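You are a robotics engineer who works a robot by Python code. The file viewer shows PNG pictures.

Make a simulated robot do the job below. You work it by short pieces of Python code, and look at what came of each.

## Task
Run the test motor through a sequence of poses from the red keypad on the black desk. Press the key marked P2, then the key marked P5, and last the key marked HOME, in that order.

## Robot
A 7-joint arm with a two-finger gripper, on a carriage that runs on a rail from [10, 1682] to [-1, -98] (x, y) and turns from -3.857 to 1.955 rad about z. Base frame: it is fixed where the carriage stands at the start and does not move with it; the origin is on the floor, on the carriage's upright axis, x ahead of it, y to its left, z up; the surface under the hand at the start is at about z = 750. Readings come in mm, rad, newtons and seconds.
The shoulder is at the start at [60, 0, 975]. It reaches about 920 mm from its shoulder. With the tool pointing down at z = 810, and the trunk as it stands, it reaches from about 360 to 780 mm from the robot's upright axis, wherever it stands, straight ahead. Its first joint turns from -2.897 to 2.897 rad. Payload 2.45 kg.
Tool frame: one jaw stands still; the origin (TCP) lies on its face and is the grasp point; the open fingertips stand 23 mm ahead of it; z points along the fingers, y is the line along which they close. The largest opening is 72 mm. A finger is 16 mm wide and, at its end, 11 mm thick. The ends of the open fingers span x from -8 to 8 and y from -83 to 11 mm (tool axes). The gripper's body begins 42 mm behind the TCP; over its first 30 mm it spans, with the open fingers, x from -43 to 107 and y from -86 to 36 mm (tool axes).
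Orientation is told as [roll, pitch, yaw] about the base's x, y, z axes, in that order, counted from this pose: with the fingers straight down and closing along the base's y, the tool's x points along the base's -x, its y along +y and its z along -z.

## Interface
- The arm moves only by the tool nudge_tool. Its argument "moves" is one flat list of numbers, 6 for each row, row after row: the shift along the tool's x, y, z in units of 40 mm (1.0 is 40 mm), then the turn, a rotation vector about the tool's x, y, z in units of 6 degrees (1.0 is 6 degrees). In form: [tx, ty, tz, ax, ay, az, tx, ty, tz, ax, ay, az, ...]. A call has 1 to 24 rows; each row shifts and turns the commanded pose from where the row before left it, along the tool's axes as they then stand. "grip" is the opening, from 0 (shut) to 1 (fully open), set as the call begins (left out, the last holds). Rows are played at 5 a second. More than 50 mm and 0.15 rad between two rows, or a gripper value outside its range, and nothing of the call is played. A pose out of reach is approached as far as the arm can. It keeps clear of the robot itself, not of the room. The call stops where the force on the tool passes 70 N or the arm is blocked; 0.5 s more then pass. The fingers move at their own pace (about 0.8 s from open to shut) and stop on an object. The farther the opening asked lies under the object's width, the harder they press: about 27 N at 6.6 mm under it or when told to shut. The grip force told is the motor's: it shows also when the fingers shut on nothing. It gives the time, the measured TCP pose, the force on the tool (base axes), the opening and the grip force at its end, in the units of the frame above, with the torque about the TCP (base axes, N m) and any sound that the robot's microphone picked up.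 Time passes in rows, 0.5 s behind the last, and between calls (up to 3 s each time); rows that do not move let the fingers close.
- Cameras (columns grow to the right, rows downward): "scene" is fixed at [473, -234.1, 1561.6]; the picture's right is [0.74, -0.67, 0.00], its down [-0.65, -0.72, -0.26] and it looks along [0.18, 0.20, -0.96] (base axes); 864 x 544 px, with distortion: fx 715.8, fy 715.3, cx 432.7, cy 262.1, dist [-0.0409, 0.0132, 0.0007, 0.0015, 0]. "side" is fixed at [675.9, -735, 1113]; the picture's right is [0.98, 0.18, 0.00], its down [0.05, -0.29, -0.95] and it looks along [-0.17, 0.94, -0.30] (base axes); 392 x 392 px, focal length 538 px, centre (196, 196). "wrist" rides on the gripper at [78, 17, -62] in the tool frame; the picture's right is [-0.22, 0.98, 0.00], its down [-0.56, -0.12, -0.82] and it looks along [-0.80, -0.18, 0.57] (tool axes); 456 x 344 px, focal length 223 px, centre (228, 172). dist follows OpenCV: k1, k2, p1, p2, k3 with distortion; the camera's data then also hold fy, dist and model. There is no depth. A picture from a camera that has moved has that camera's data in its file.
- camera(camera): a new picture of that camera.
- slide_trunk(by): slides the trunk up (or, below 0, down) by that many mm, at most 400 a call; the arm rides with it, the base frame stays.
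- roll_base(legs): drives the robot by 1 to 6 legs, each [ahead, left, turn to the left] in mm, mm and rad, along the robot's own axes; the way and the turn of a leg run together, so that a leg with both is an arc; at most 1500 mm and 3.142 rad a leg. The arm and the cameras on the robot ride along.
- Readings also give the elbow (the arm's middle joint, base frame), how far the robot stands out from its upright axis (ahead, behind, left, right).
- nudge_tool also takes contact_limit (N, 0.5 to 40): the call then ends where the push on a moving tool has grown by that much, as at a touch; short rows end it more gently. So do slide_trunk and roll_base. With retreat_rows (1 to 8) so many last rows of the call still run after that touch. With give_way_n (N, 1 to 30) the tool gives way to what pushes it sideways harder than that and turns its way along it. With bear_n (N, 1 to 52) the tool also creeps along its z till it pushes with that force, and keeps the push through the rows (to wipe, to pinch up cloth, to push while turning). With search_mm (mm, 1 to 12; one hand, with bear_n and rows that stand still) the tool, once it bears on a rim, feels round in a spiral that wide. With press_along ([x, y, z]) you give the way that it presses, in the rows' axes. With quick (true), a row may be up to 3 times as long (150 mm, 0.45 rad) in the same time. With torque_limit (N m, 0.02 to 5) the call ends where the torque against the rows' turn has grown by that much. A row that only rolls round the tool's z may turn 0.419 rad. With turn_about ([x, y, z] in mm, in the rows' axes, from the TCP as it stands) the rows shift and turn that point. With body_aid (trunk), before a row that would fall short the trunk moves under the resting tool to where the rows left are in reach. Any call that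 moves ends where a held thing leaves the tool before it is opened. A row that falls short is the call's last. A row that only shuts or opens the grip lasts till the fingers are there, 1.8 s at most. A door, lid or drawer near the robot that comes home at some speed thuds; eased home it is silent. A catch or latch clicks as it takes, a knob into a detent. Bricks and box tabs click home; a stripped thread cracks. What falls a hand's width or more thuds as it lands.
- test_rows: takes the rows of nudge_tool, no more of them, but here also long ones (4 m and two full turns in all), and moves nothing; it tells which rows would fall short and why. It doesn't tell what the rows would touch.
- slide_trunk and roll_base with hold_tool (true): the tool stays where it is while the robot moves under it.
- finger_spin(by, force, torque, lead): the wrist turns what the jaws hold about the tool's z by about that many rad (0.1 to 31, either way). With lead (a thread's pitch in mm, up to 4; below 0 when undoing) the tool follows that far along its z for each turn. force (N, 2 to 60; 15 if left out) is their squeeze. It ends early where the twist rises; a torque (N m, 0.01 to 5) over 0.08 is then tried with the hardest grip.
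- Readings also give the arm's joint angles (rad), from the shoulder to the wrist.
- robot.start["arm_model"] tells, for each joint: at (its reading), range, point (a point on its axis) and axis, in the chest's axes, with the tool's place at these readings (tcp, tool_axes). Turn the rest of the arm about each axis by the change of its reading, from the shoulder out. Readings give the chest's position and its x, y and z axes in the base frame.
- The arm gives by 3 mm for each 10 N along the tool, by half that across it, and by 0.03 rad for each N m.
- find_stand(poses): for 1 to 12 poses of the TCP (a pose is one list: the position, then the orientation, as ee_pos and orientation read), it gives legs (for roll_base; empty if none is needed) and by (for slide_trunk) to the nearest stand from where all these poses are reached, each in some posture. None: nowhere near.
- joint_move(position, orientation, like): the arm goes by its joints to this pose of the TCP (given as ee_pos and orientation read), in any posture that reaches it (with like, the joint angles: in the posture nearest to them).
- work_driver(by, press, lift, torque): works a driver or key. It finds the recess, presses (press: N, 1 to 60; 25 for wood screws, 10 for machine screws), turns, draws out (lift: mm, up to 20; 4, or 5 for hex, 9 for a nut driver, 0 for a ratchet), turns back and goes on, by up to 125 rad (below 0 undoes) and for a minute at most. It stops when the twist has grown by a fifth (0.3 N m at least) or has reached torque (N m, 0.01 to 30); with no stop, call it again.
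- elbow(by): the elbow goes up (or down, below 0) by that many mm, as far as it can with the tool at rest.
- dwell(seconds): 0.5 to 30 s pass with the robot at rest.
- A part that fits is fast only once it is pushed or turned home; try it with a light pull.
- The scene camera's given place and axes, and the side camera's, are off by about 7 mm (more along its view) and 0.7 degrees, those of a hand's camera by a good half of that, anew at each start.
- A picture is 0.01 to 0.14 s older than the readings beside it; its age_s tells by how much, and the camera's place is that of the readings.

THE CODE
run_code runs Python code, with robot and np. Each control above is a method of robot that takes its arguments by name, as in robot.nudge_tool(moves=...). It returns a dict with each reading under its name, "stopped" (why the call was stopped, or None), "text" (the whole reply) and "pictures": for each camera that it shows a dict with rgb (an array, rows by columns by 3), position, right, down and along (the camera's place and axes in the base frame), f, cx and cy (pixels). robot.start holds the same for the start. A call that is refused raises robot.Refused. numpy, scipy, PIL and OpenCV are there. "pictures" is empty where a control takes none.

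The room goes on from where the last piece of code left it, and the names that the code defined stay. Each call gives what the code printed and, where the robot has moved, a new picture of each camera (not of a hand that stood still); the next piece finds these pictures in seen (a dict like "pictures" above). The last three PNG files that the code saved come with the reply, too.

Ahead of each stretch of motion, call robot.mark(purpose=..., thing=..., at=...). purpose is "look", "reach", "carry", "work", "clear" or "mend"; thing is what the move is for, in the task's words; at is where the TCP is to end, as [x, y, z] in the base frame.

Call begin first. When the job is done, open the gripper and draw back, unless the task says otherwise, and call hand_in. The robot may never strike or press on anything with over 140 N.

Request:
begin()

```text
The code runs in /workdir/runs/start0.
clock: 0.0
ee_pos: [516.7, -78.6, 1018.8]
orientation: [-0.001, 0.0, 0.0]
wrist_force: [0.2, 0.8, 0.3]
torque: [-0.02, -0.01, 0.0]
width: 72.0
finger_force: 0.1
joint angles: [0.171, 0.339, 0.0, 1.812, -0.318, 1.164, -0.489]
elbow: [228.6, -27.7, 1343.2]
trunk travel left (down, up): [-458.0, 132.0]
robot x, y, heading: [-2.7, 0.1, -0.001]
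stands out: [577.0, 228.0, 1893.0, 309.0]
chest position: [-0.2, -0.2, 975.5]
chest axes: [[1.0, 0.0, 0.0], [0.0, 1.0, 0.0], [0.0, 0.0, 1.0]]
at 0 s; pictures: scene, wrist, side
```

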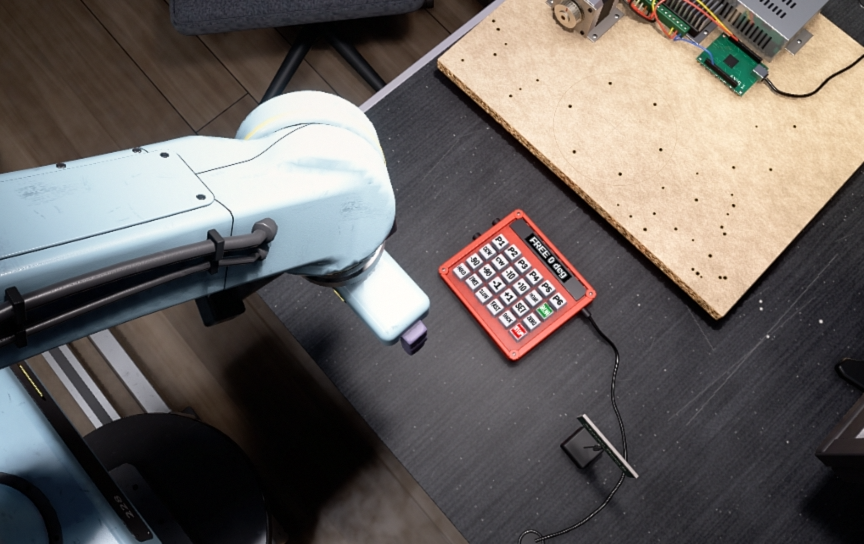

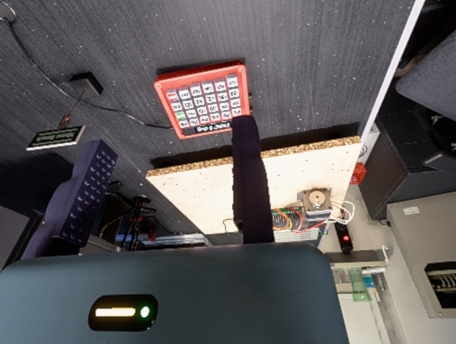

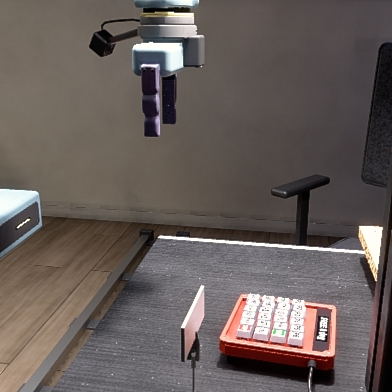

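```python
from PIL import Image
import cv2
print(robot.start.keys())
print(robot.start['text'])
P=robot.start['pictures']
for k,v in P.items():
    print(k,{a:(b if a!='rgb' else b.shape) for a,b in v.items()})
def crop(rgb,box,s,name,rot=0):
    im=Image.fromarray(rgb).crop(box)
    im=im.resize((int(im.width*s),int(im.height*s)),Image.LANCZOS)
    if rot: im=im.rotate(rot,Image.BICUBIC,expand=False)
    im.save(name)
crop(P['scene']['rgb'],(420,190,620,390),5,'a.png')
crop(P['side']['rgb'],(170,260,370,392),5,'b.png')
crop(P['wrist']['rgb'],(0,30,280,180),4,'c.png',180)
print(robot.start['arm_model'])
```

```text
dict_keys(['stopped', 'text', 'clock', 'ee_pos', 'orientation', 'wrist_force', 'torque', 'width', 'finger_force', 'joint angles', 'elbow', 'trunk travel left (down, up)', 'robot x, y, heading', 'stands out', 'chest position', 'chest axes', 'pictures', 'arm_model'])
clock: 0.0
ee_pos: [516.7, -78.6, 1018.8]
orientation: [-0.001, 0.0, 0.0]
wrist_force: [0.2, 0.8, 0.3]
torque: [-0.02, -0.01, 0.0]
width: 72.0
finger_force: 0.1
joint angles: [0.171, 0.339, 0.0, 1.812, -0.318, 1.164, -0.489]
elbow: [228.6, -27.7, 1343.2]
trunk travel left (down, up): [-458.0, 132.0]
robot x, y, heading: [-2.7, 0.1, -0.001]
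stands out: [577.0, 228.0, 1893.0, 309.0]
chest position: [-0.2, -0.2, 975.5]
chest axes: [[1.0, 0.0, 0.0], [0.0, 1.0, 0.0], [0.0, 0.0, 1.0]]
scene {'position': array([ 473. , -234.1, 1561.6]), 'right': array([ 0.7425, -0.6698,  0.    ]), 'down': array([-0.646 , -0.7161, -0.2643]), 'along': array([ 0.177 ,  0.1963, -0.9644]), 'f': 715.8, 'cx': 432.7, 'cy': 262.1, 'fy': 715.3, 'dist': array([-0.0409,  0.0132,  0.0007,  0.0015,  0.    ]), 'model': 'radial', 'age_s': 0.088, 'rgb': (544, 864, 3)}
wrist {'position': array([ 438.9,  -62.1, 1081.4]), 'right': array([0.2167, 0.9762, 0.0014]), 'down': array([ 0.5598, -0.1254,  0.8191]), 'along': array([ 0.7998, -0.1767, -0.5737]), 'f': 222.8, 'cx': 228.0, 'cy': 172.0, 'age_s': 0.11, 'rgb': (344, 456, 3)}
side {'position': array([ 675.9, -735. , 1113. ]), 'right': array([0.9839, 0.1788, 0.    ]), 'down': array([ 0.0533, -0.2932, -0.9546]), 'along': array([-0.1707,  0.9392, -0.298 ]), 'f': 538.5, 'cx': 196.0, 'cy': 196.0, 'age_s': 0.079, 'rgb': (392, 392, 3)}
{'at': [0.17069, 0.33859, 0.0, 1.8113, -0.31765, 1.16326, -0.48852], 'range': [[-2.86234, 2.86234], [-1.46608, 2.05949], [-2.56563, 2.56563], [0.03491, 2.56563], [-2.86234, 2.86234], [-2.86234, 2.86234], [-3.00197, 3.00197]], 'point': [[60.0, 0.0, -168.4], [60.0, 0.0, 0.0], [99.9, -6.9, 114.8], [228.5, -29.0, 370.1], [334.7, -47.3, 345.4], [516.4, -78.7, 224.7], [516.4, -78.7, 154.7]], 'axis': [[0.0, 0.0, -1.0], [0.1699, 0.9855, 0.0], [0.3274, -0.0564, 0.9432], [0.1699, 0.9855, 0.0], [0.8247, -0.1422, -0.5474], [0.4064, 0.7647, -0.5001], [0.0, 0.0, -1.0]], 'slides': [False, False, False, False, False, False, False], 'tcp': [516.4, -78.7, 43.1], 'tool_axes': [[-1.0, -0.0001, 0.0], [-0.0001, 1.0, 0.0], [0.0, 0.0, -1.0]]}
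at 0 s; pictures: a.png, b.png, c.png
```

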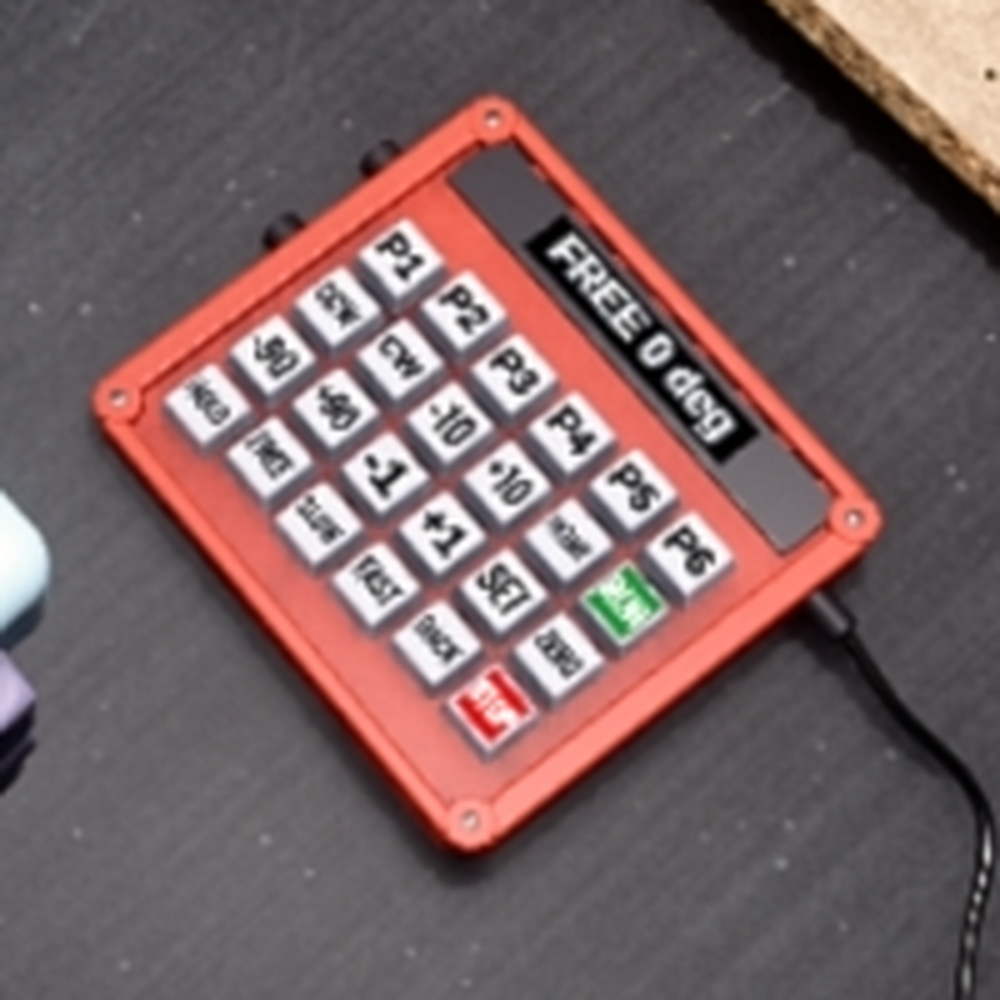

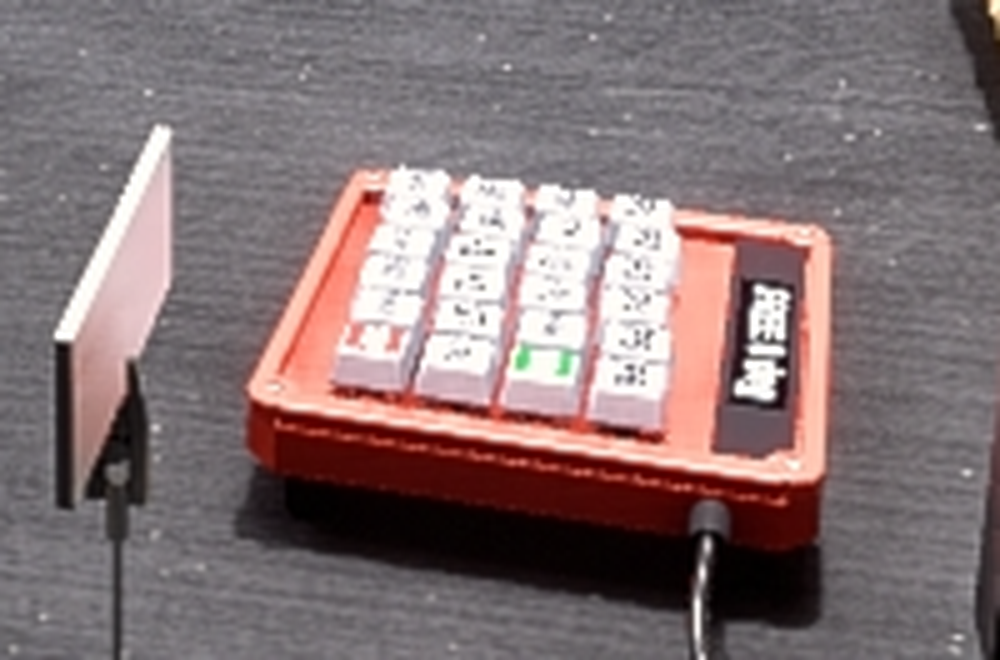

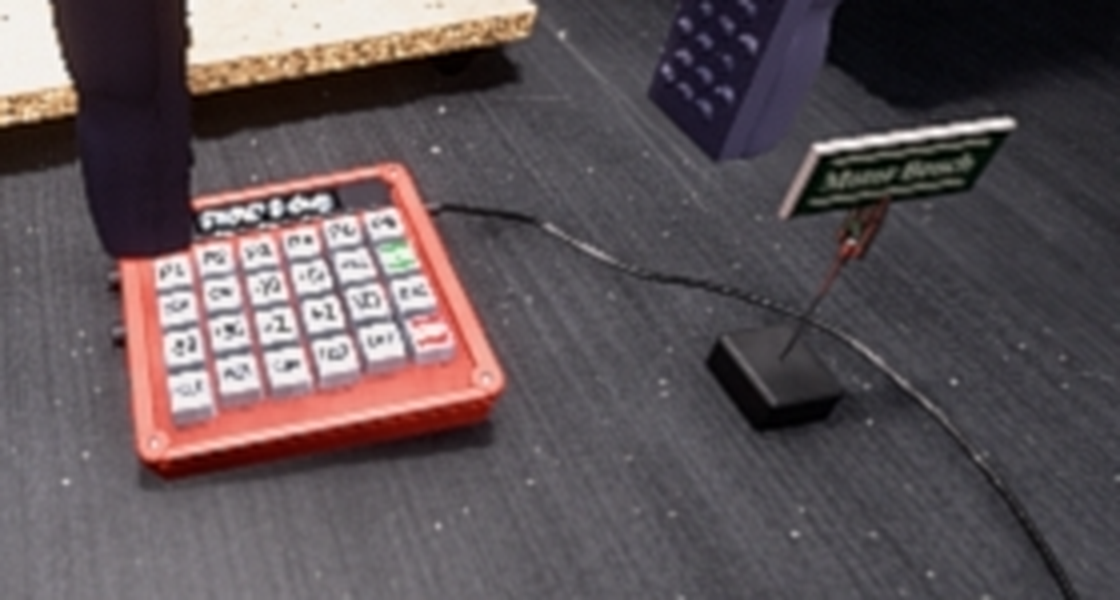

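```python
def avgpic(cam,n=6):
    ims=[]
    for i in range(n):
        r=robot.camera(camera=cam)
        p=r['pictures'][cam]
        ims.append(p['rgb'].astype(float))
    q=dict(p); q['rgb']=np.clip(np.mean(ims,0),0,255).astype(np.uint8)
    return q
S0=avgpic('scene',3); W0=avgpic('wrist',3); D0=avgpic('side',3)
def ray(p,u,v):
    if 'dist' in p:
        K=np.array([[p['f'],0,p['cx']],[0,p['fy'],p['cy']],[0,0,1]])
        x,y=cv2.undistortPoints(np.array([[[u,v]]],float),K,np.array(p['dist']))[0,0]
    else:
        x,y=(u-p['cx'])/p['f'],(v-p['cy'])/p['f']
    d=p['right']*x+p['down']*y+p['along']
    return np.array(p['position']),d/np.linalg.norm(d)
def proj(p,X):
    X=np.atleast_2d(X).astype(float)-p['position']
    c=np.stack([X@p['right'],X@p['down'],X@p['along']],1)
    if 'dist' in p:
        K=np.array([[p['f'],0,p['cx']],[0,p['fy'],p['cy']],[0,0,1]])
        return cv2.projectPoints(c,np.zeros(3),np.zeros(3),K,np.array(p['dist']))[0][:,0]
    return np.stack([c[:,0]/c[:,2]*p['f']+p['cx'],c[:,1]/c[:,2]*p['f']+p['cy']],1)
def tri(rs):
    A=np.zeros((3,3));b=np.zeros(3)
    for o,d in rs:
        M=np.eye(3)-np.outer(d,d);A+=M;b+=M@o
    X=np.linalg.solve(A,b)
    return X,[np.linalg.norm(np.cross(X-o,d)).round(1) for o,d in rs]
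sc={'TL':(492,120),'TR':(853,518),'BL':(118,399),'BR':(470,820)}
sd={'TL':(806,235),'TR':(792,464),'BL':(373,177),'BR':(273,386)}
wr={'TR':(392,175),'BL':(155,443),'BR':(486,378)}
for k in sc:
    rs=[ray(S0,420+sc[k][0]/5,190+sc[k][1]/5),ray(D0,170+sd[k][0]/5,260+sd[k][1]/5)]
    print(k,tri(rs))
    if k in wr:
        rs.append(ray(W0,280-wr[k][0]/4,180-wr[k][1]/4)); print('   ',tri(rs))
im=Image.fromarray(S0['rgb']).crop((430,195,610,375)).resize((1080,1080),Image.BICUBIC).rotate(48,Image.BICUBIC);im.save('a.png')
crop(W0['rgb'],(0,0,456,344),2.5,'b.png')
crop(D0['rgb'],(70,0,230,160),6,'c.png')
```

```text
TL (array([734.11110356, -96.42099072, 770.08861409]), [np.float64(2.3), np.float64(2.3)])
TR (array([ 724.13123498, -220.47301675,  782.32939998]), [np.float64(1.6), np.float64(1.6)])
    (array([ 724.74298523, -217.87894145,  779.32268598]), [np.float64(3.0), np.float64(2.0), np.float64(2.2)])
BL (array([622.61808309, -88.12687807, 772.12234955]), [np.float64(1.6), np.float64(1.6)])
    (array([622.3399189 , -84.52014134, 768.89711318]), [np.float64(3.4), np.float64(2.2), np.float64(2.7)])
BR (array([ 612.57165839, -212.01370533,  783.86760842]), [np.float64(0.7), np.float64(0.7)])
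    (array([ 612.62008945, -209.73536335,  781.28880334]), [np.float64(2.4), np.float64(1.2), np.float64(1.9)])
at 0 s; pictures: a.png, b.png, c.png
```

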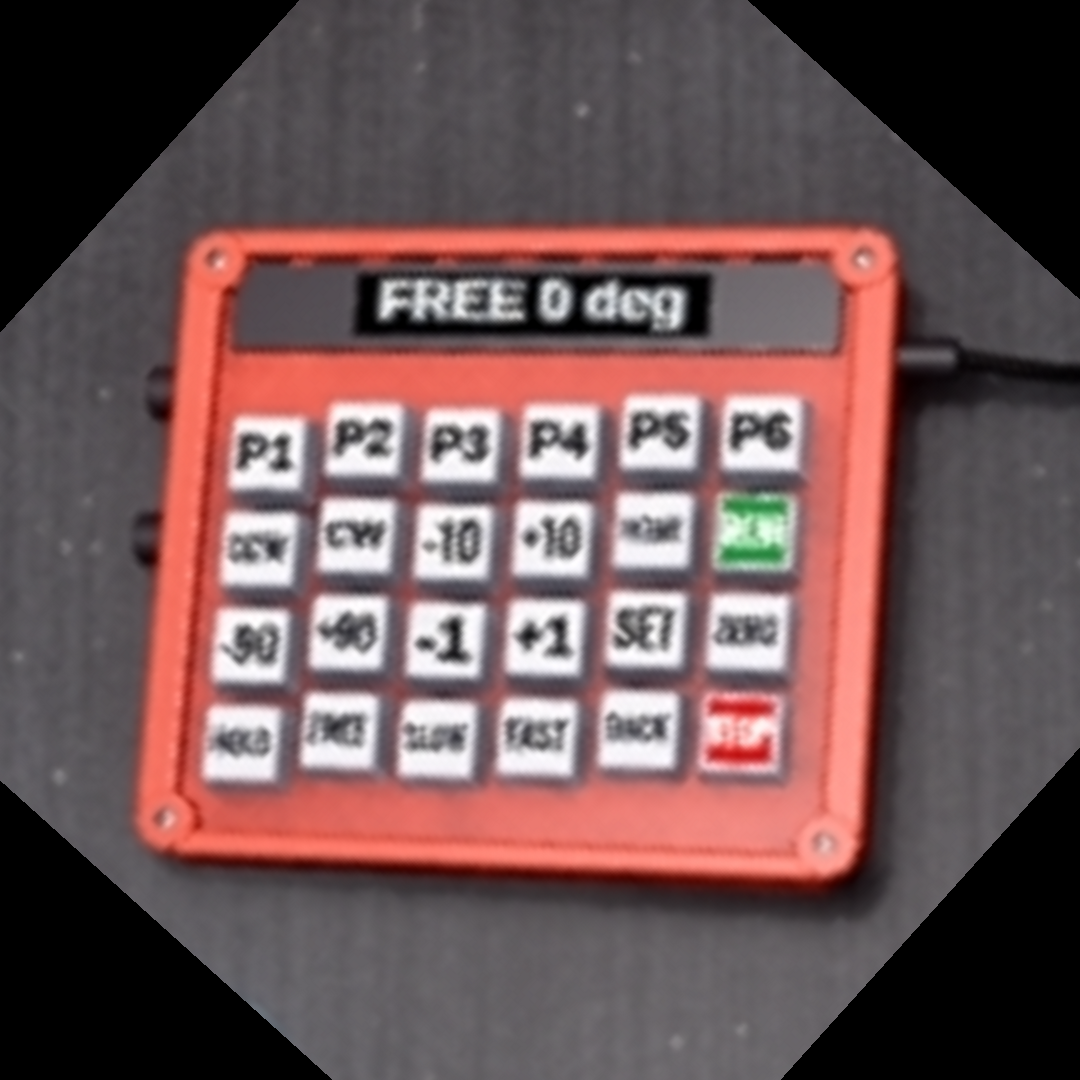

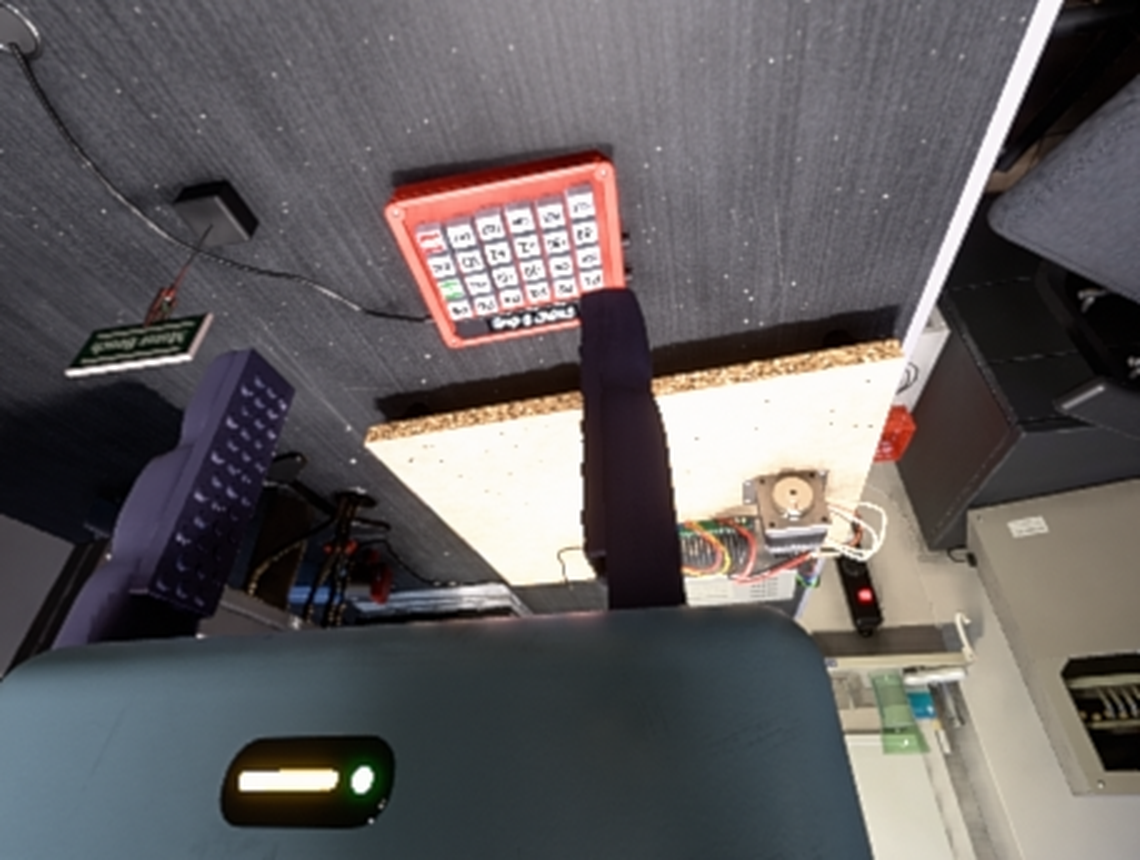

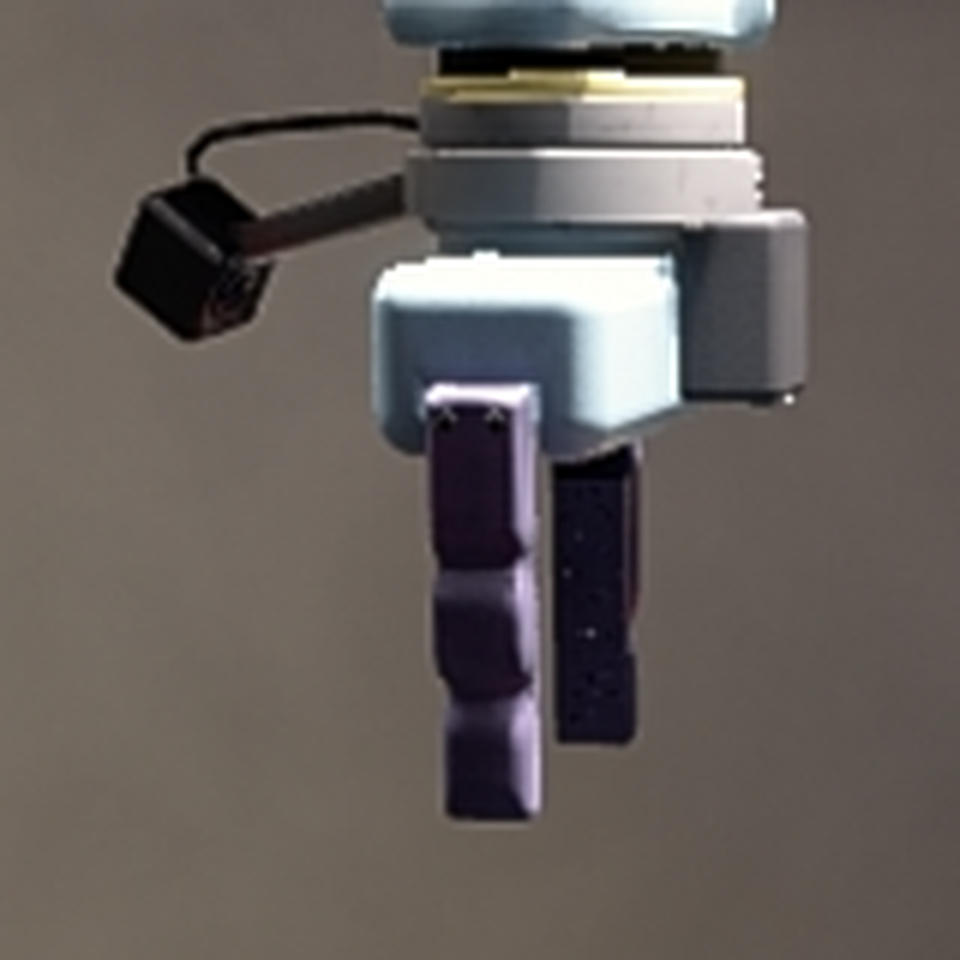

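```python
from scipy.spatial.transform import Rotation as Rot, Slerp
R0=np.diag([-1.,1,-1])
def Rof(o): return Rot.from_euler('xyz',o).as_matrix()@R0
def oof(R): return Rot.from_matrix(R@R0.T).as_euler('xyz')
ks={'P2':((464,311),(648,236),(216,257)),'P5':((635,490),(637,337),(343,231)),'HOME':((569,538),(553,326),(355,264)),'RUN':((624,603),(545,359),(398,257)),'STOP':((493,706),(373,338),(429,331)),'HOLD':((207,403),(420,181),(189,388))}
for k,(a,b,c) in ks.items():
    rs=[ray(S0,420+a[0]/5,190+a[1]/5),ray(D0,170+b[0]/5,260+b[1]/5),ray(W0,280-c[0]/4,180-c[1]/4)]
    print(k,tri(rs))
# sign top corners
print('sign',tri([ray(S0,584,415),ray(D0,170+163/5,260+128/5)]),tri([ray(S0,637,477),ray(D0,170+63/5,260+336/5)]))
p0=np.array(robot.start['ee_pos']);Rs=Rof(robot.start['orientation'])
tips=np.array([[x,y,23] for y in (11,0,-72,-83) for x in (8,-8)],float)
def overlay(p,pts,box,s,name,col=(0,255,0),lines=()):
    im=np.array(Image.fromarray(p['rgb']).crop(box).resize((int((box[2]-box[0])*s),int((box[3]-box[1])*s)),Image.BICUBIC))
    if len(pts):
      for u in (proj(p,pts)-box[:2])*s:
        cv2.circle(im,(int(round(u[0]-.5)),int(round(u[1]-.5))),3,col,-1)
    for L in lines:
        u=((proj(p,L)-box[:2])*s-.5)
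        cv2.polylines(im,[np.round(u*16).astype(np.int32)],True,(0,255,255),1,cv2.LINE_AA,4)
    Image.fromarray(im).save(name)
overlay(W0,p0+tips@Rs.T,(40,90,300,260),4.5,'a.png')
overlay(D0,p0+tips@Rs.T,(120,60,200,150),10,'b.png')
overlay(S0,p0+tips@Rs.T,(370,290,450,370),10,'c.png')
def rows_to(p,R,ways):
    rows=[]
    for q,Q in ways:
        rows+=list(R.T@(q-p)/40)+list(Rot.from_matrix(R.T@Q).as_rotvec()/np.radians(6))
        p,R=q,Q
    return [float(x) for x in rows]
```

```text
P2 (array([ 693.78920894, -124.01889361,  779.5986469 ]), [np.float64(3.6), np.float64(2.7), np.float64(2.5)])
P5 (array([ 691.52443774, -180.72960028,  784.62585496]), [np.float64(3.1), np.float64(2.1), np.float64(2.2)])
HOME (array([ 672.6719227 , -179.0884063 ,  784.74143459]), [np.float64(2.7), np.float64(1.8), np.float64(1.9)])
RUN (array([ 671.06486666, -197.63856422,  786.75944449]), [np.float64(3.0), np.float64(2.2), np.float64(2.1)])
STOP (array([ 633.11730947, -195.005545  ,  786.86901857]), [np.float64(2.6), np.float64(1.4), np.float64(2.0)])
HOLD (array([ 635.75017386, -100.29350508,  777.26960204]), [np.float64(3.5), np.float64(2.2), np.float64(2.5)])
sign (array([ 602.3108038 , -299.13483039,  889.79571819]), [np.float64(0.5), np.float64(0.5)]) (array([ 598.73980702, -370.57487827,  888.95855858]), [np.float64(0.2), np.float64(0.2)])
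at 0 s; pictures: a.png, b.png, c.png
```

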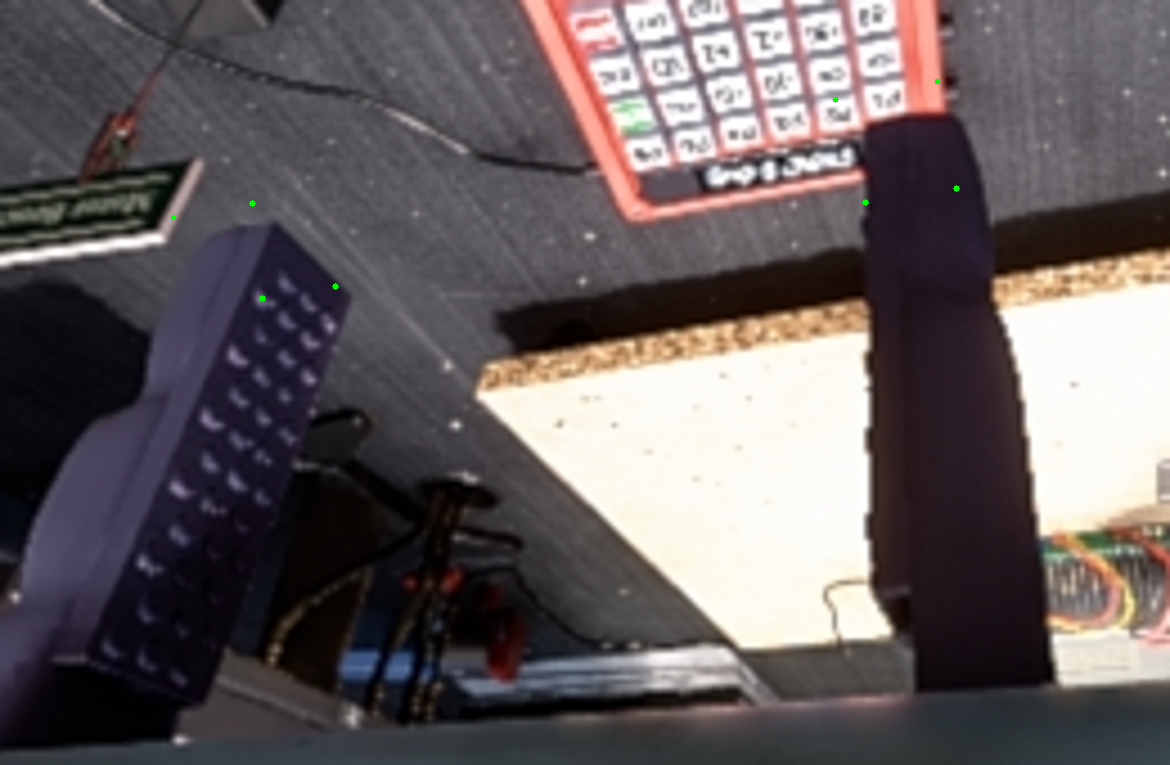

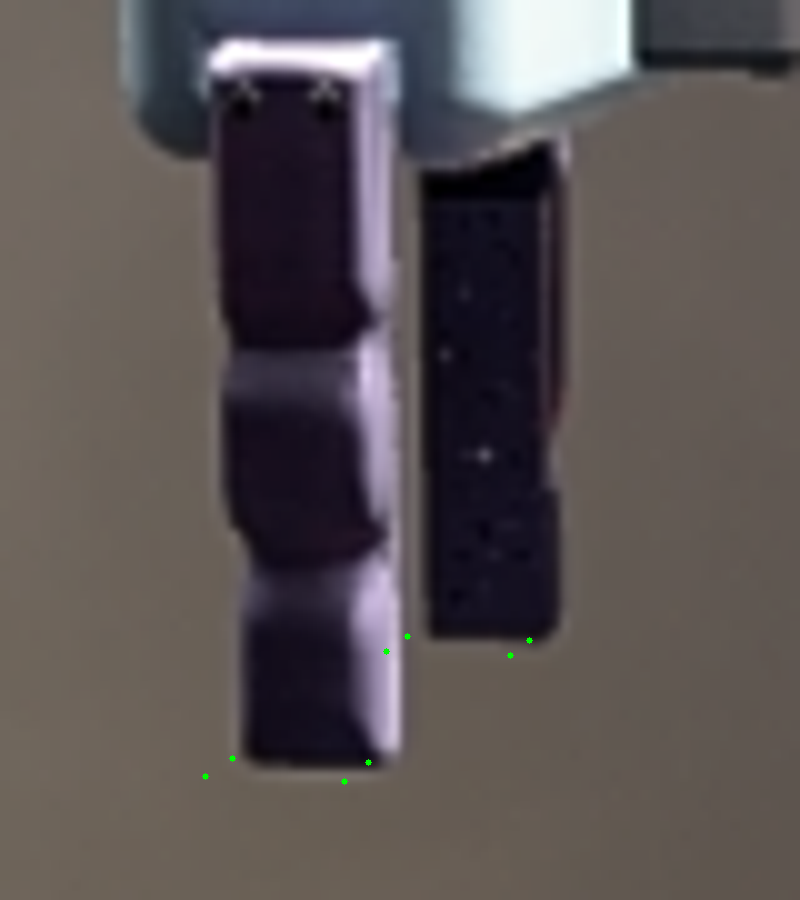

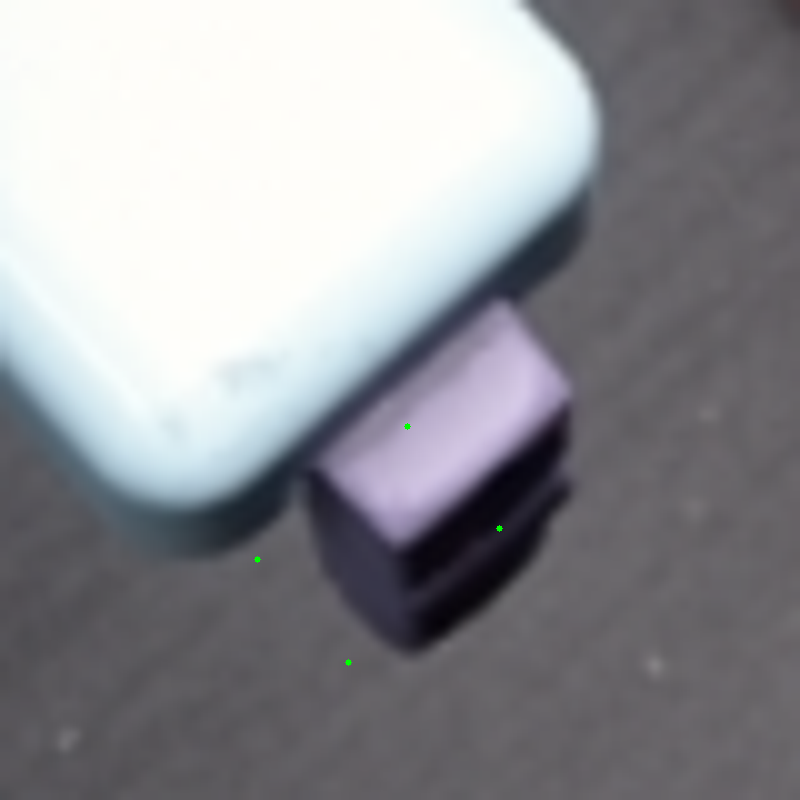

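```python
def frame(yaw,tent): return Rot.from_euler('xyz',[-tent,0,yaw],degrees=True).as_matrix()
Rk=frame(-4.3,5.7); n=Rk[:,2]
Rt=Rk@Rot.from_euler('x',-12,degrees=True).as_matrix()@R0
ctip=np.array([0,6.5,23.])
K={'P2':np.array([693.5,-123.5,780]),'P5':np.array([691,-180,785.5]),'HOME':np.array([672.3,-178.6,785.5])}
goal=K['P2']+n*45-Rt@ctip
def path(p,R,q,Q,N,ctrl=None):
    sl=Slerp([0,1],Rot.from_matrix([R,Q])); W=[]
    for i in range(1,N+1):
        t=i/N; s=t*t*(3-2*t)
        x=p+(q-p)*s if ctrl is None else (1-s)**2*p+2*s*(1-s)*ctrl+s*s*q
        W.append((x,sl(s).as_matrix()))
    return W
ways=path(p0,Rs,goal,Rt,13,goal+n*70)
rows=rows_to(p0,Rs,ways)
print(goal,oof(Rt),np.linalg.norm(np.reshape(rows,(-1,6))[:,:3],axis=1)*40)
ext=ways+[(K[k]+n*h-Rt@ctip,Rt) for k in K for h in (15,-5,15)]
print(robot.test_rows(moves=rows_to(p0,Rs,ext))['text'])
```

```text
[ 693.89512661 -118.24498441  848.66492961] [-0.30892328  0.         -0.07504916] [ 6.91531355 18.73746426 27.11586341 31.88620258 33.31104597 31.97186548
 28.65438805 24.22173467 19.46542605 14.93119612 10.7661001   6.71843701
  2.36735837]
every row is in reach
at 0 s; pictures: scene, wrist, side
```

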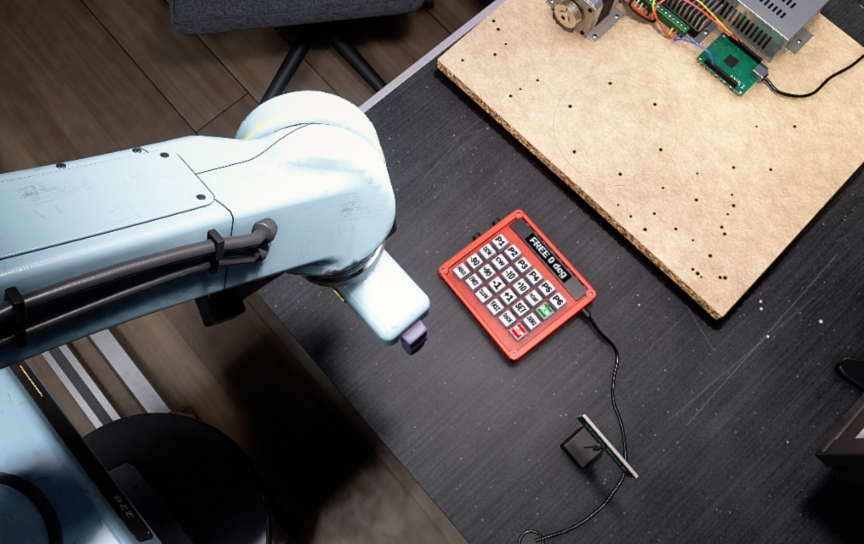

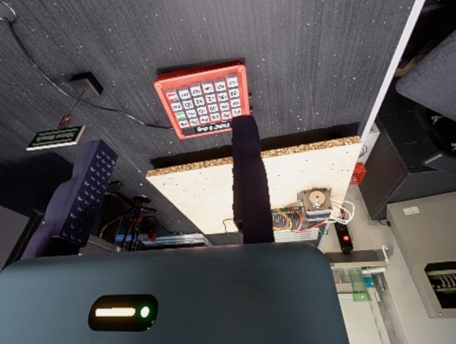

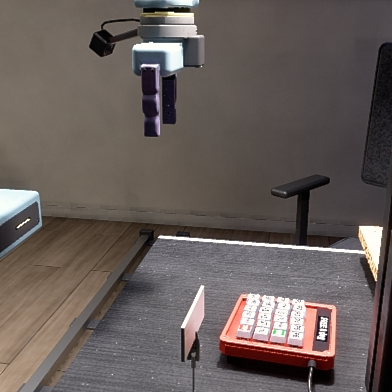

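```python
robot.mark(purpose='reach',thing='key marked P2',at=[float(x) for x in goal])
r1=robot.nudge_tool(moves=rows)
print(r1['text'])
S1=avgpic('scene',3); W1=avgpic('wrist',3); D1=avgpic('side',3)
rr=robot.camera(camera='wrist');print(rr['text'])
crop(W1['rgb'],(60,0,360,220),4,'a.png',180)
crop(D1['rgb'],(210,220,350,380),6,'b.png')
```

```text
clock: 2.9
ee_pos: [693.4, -117.0, 850.1]
orientation: [-0.303, 0.0, -0.073]
wrist_force: [0.2, -0.4, -0.7]
torque: [0.06, 0.0, -0.01]
width: 72.0
finger_force: 0.0
joint angles: [0.012, 0.962, -0.169, 1.229, -0.508, 1.121, -0.223]
elbow: [414.1, -11.3, 1177.7]
joints allow a turn about the tool's z of: [4.887, -2.967]
trunk travel left (down, up): [-458.0, 132.0]
robot x, y, heading: [-2.7, 0.1, -0.001]
stands out: [753.0, 228.0, 1893.0, 309.0]
chest position: [-0.1, -0.2, 975.5]
chest axes: [[1.0, 0.0, -0.0001], [0.0, 1.0, -0.0001], [0.0001, 0.0001, 1.0]]
taken
at 3 s; pictures: scene, wrist, side, a.png, b.png
```

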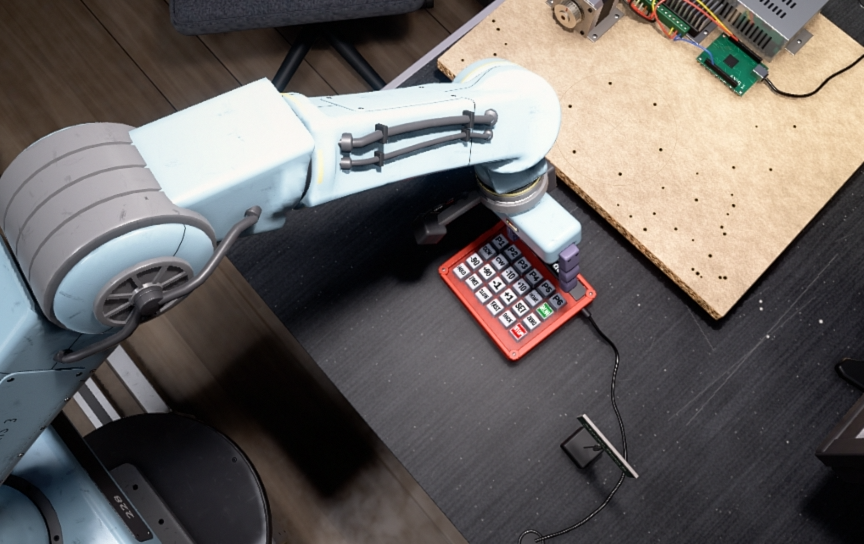

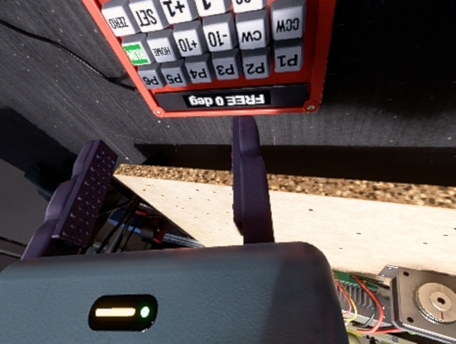

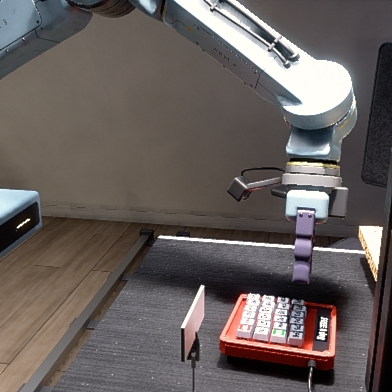

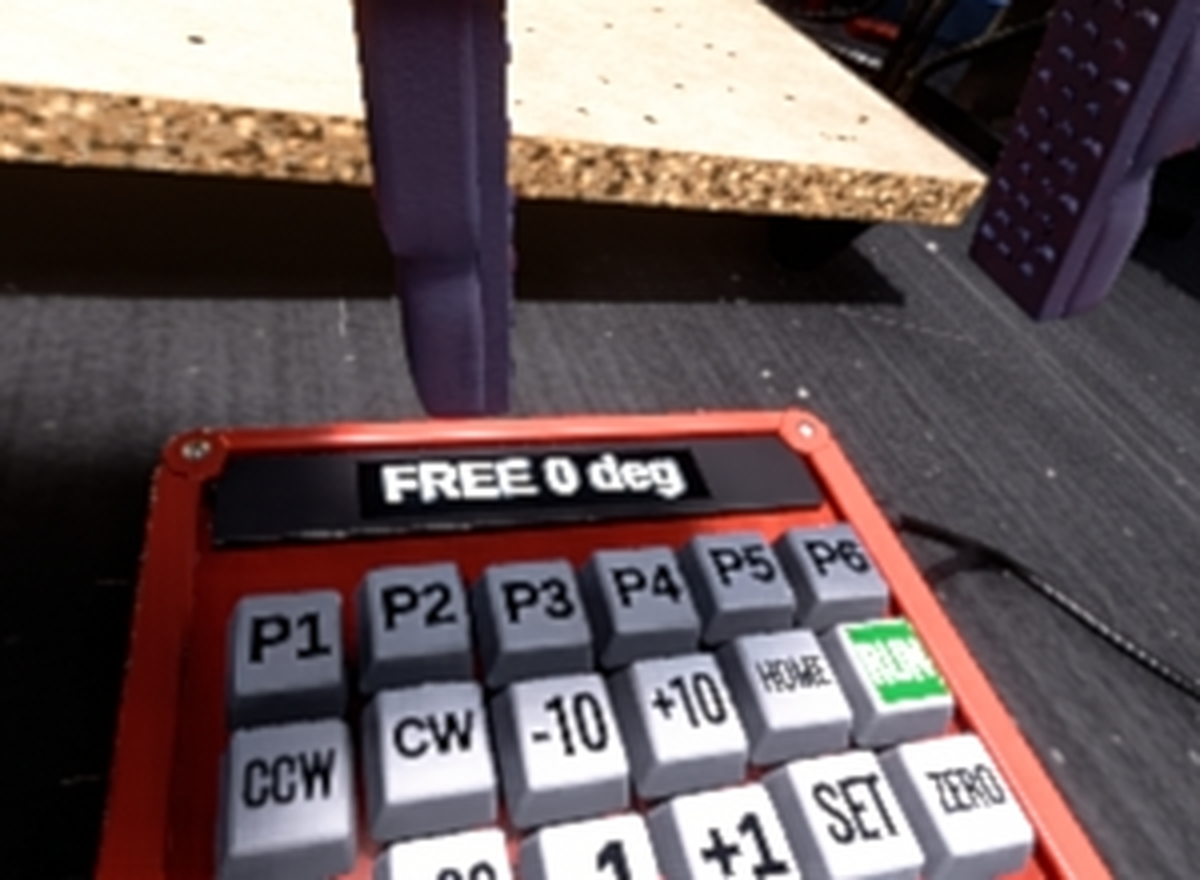

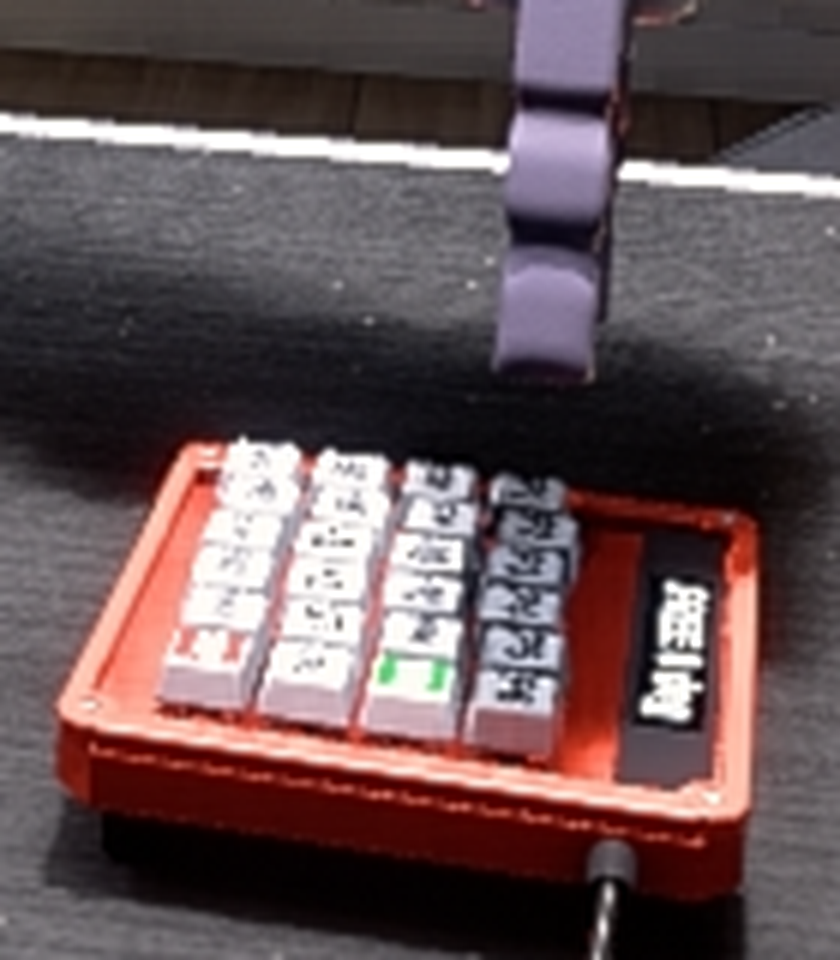

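```python
def camR(p): return np.stack([p['right'],p['down'],p['along']],1)
def orth(M): 
    U,_,V=np.linalg.svd(M); return U@V
print({a:b for a,b in W1.items() if a!='rgb'}); print({a:b for a,b in r1['pictures']['wrist'].items() if a!='rgb'} if r1['pictures'] else None)
print(rr.keys())
for W,r in ((W0,robot.start),(W1,r1)):
    R=Rof(r['orientation']);p=np.array(r['ee_pos'])
    print(R.T@(W['position']-p),(R.T@camR(W)).round(4))
def gcrop(p,box,s,name,gamma=1,step=10):
    a=(255*(p['rgb']/255.)**gamma).astype(np.uint8)
    im=np.array(Image.fromarray(a).crop(box).resize((int((box[2]-box[0])*s),int((box[3]-box[1])*s)),Image.BICUBIC))
    Image.fromarray(im).save(name)
gcrop(W1,(210,10,330,140),8,'a.png',0.7)
gcrop(W1,(100,0,230,125),8,'b.png',0.7)
gcrop(W1,(10,130,140,265),8,'c.png',0.6)
```

```text
{'position': array([618.1, -77.1, 902.6]), 'right': array([ 0.2839,  0.9131, -0.2925]), 'down': array([0.5676, 0.0859, 0.8188]), 'along': array([ 0.7728, -0.3985, -0.494 ]), 'f': 222.8, 'cx': 228.0, 'cy': 172.0, 'age_s': 0.1}
None
dict_keys(['stopped', 'text', 'taken', 'pictures'])
[ 77.8         16.43739176 -62.6164687 ] [[-0.2167 -0.5598 -0.7998]
 [ 0.9762 -0.1262 -0.1761]
 [-0.0024 -0.819   0.5739]]
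[ 78.00956596  17.07391525 -60.34350866] [[-0.2165 -0.5598 -0.7998]
 [ 0.9762 -0.123  -0.1781]
 [ 0.0013 -0.8194  0.5733]]
at 3 s; pictures: a.png, b.png, c.png
```

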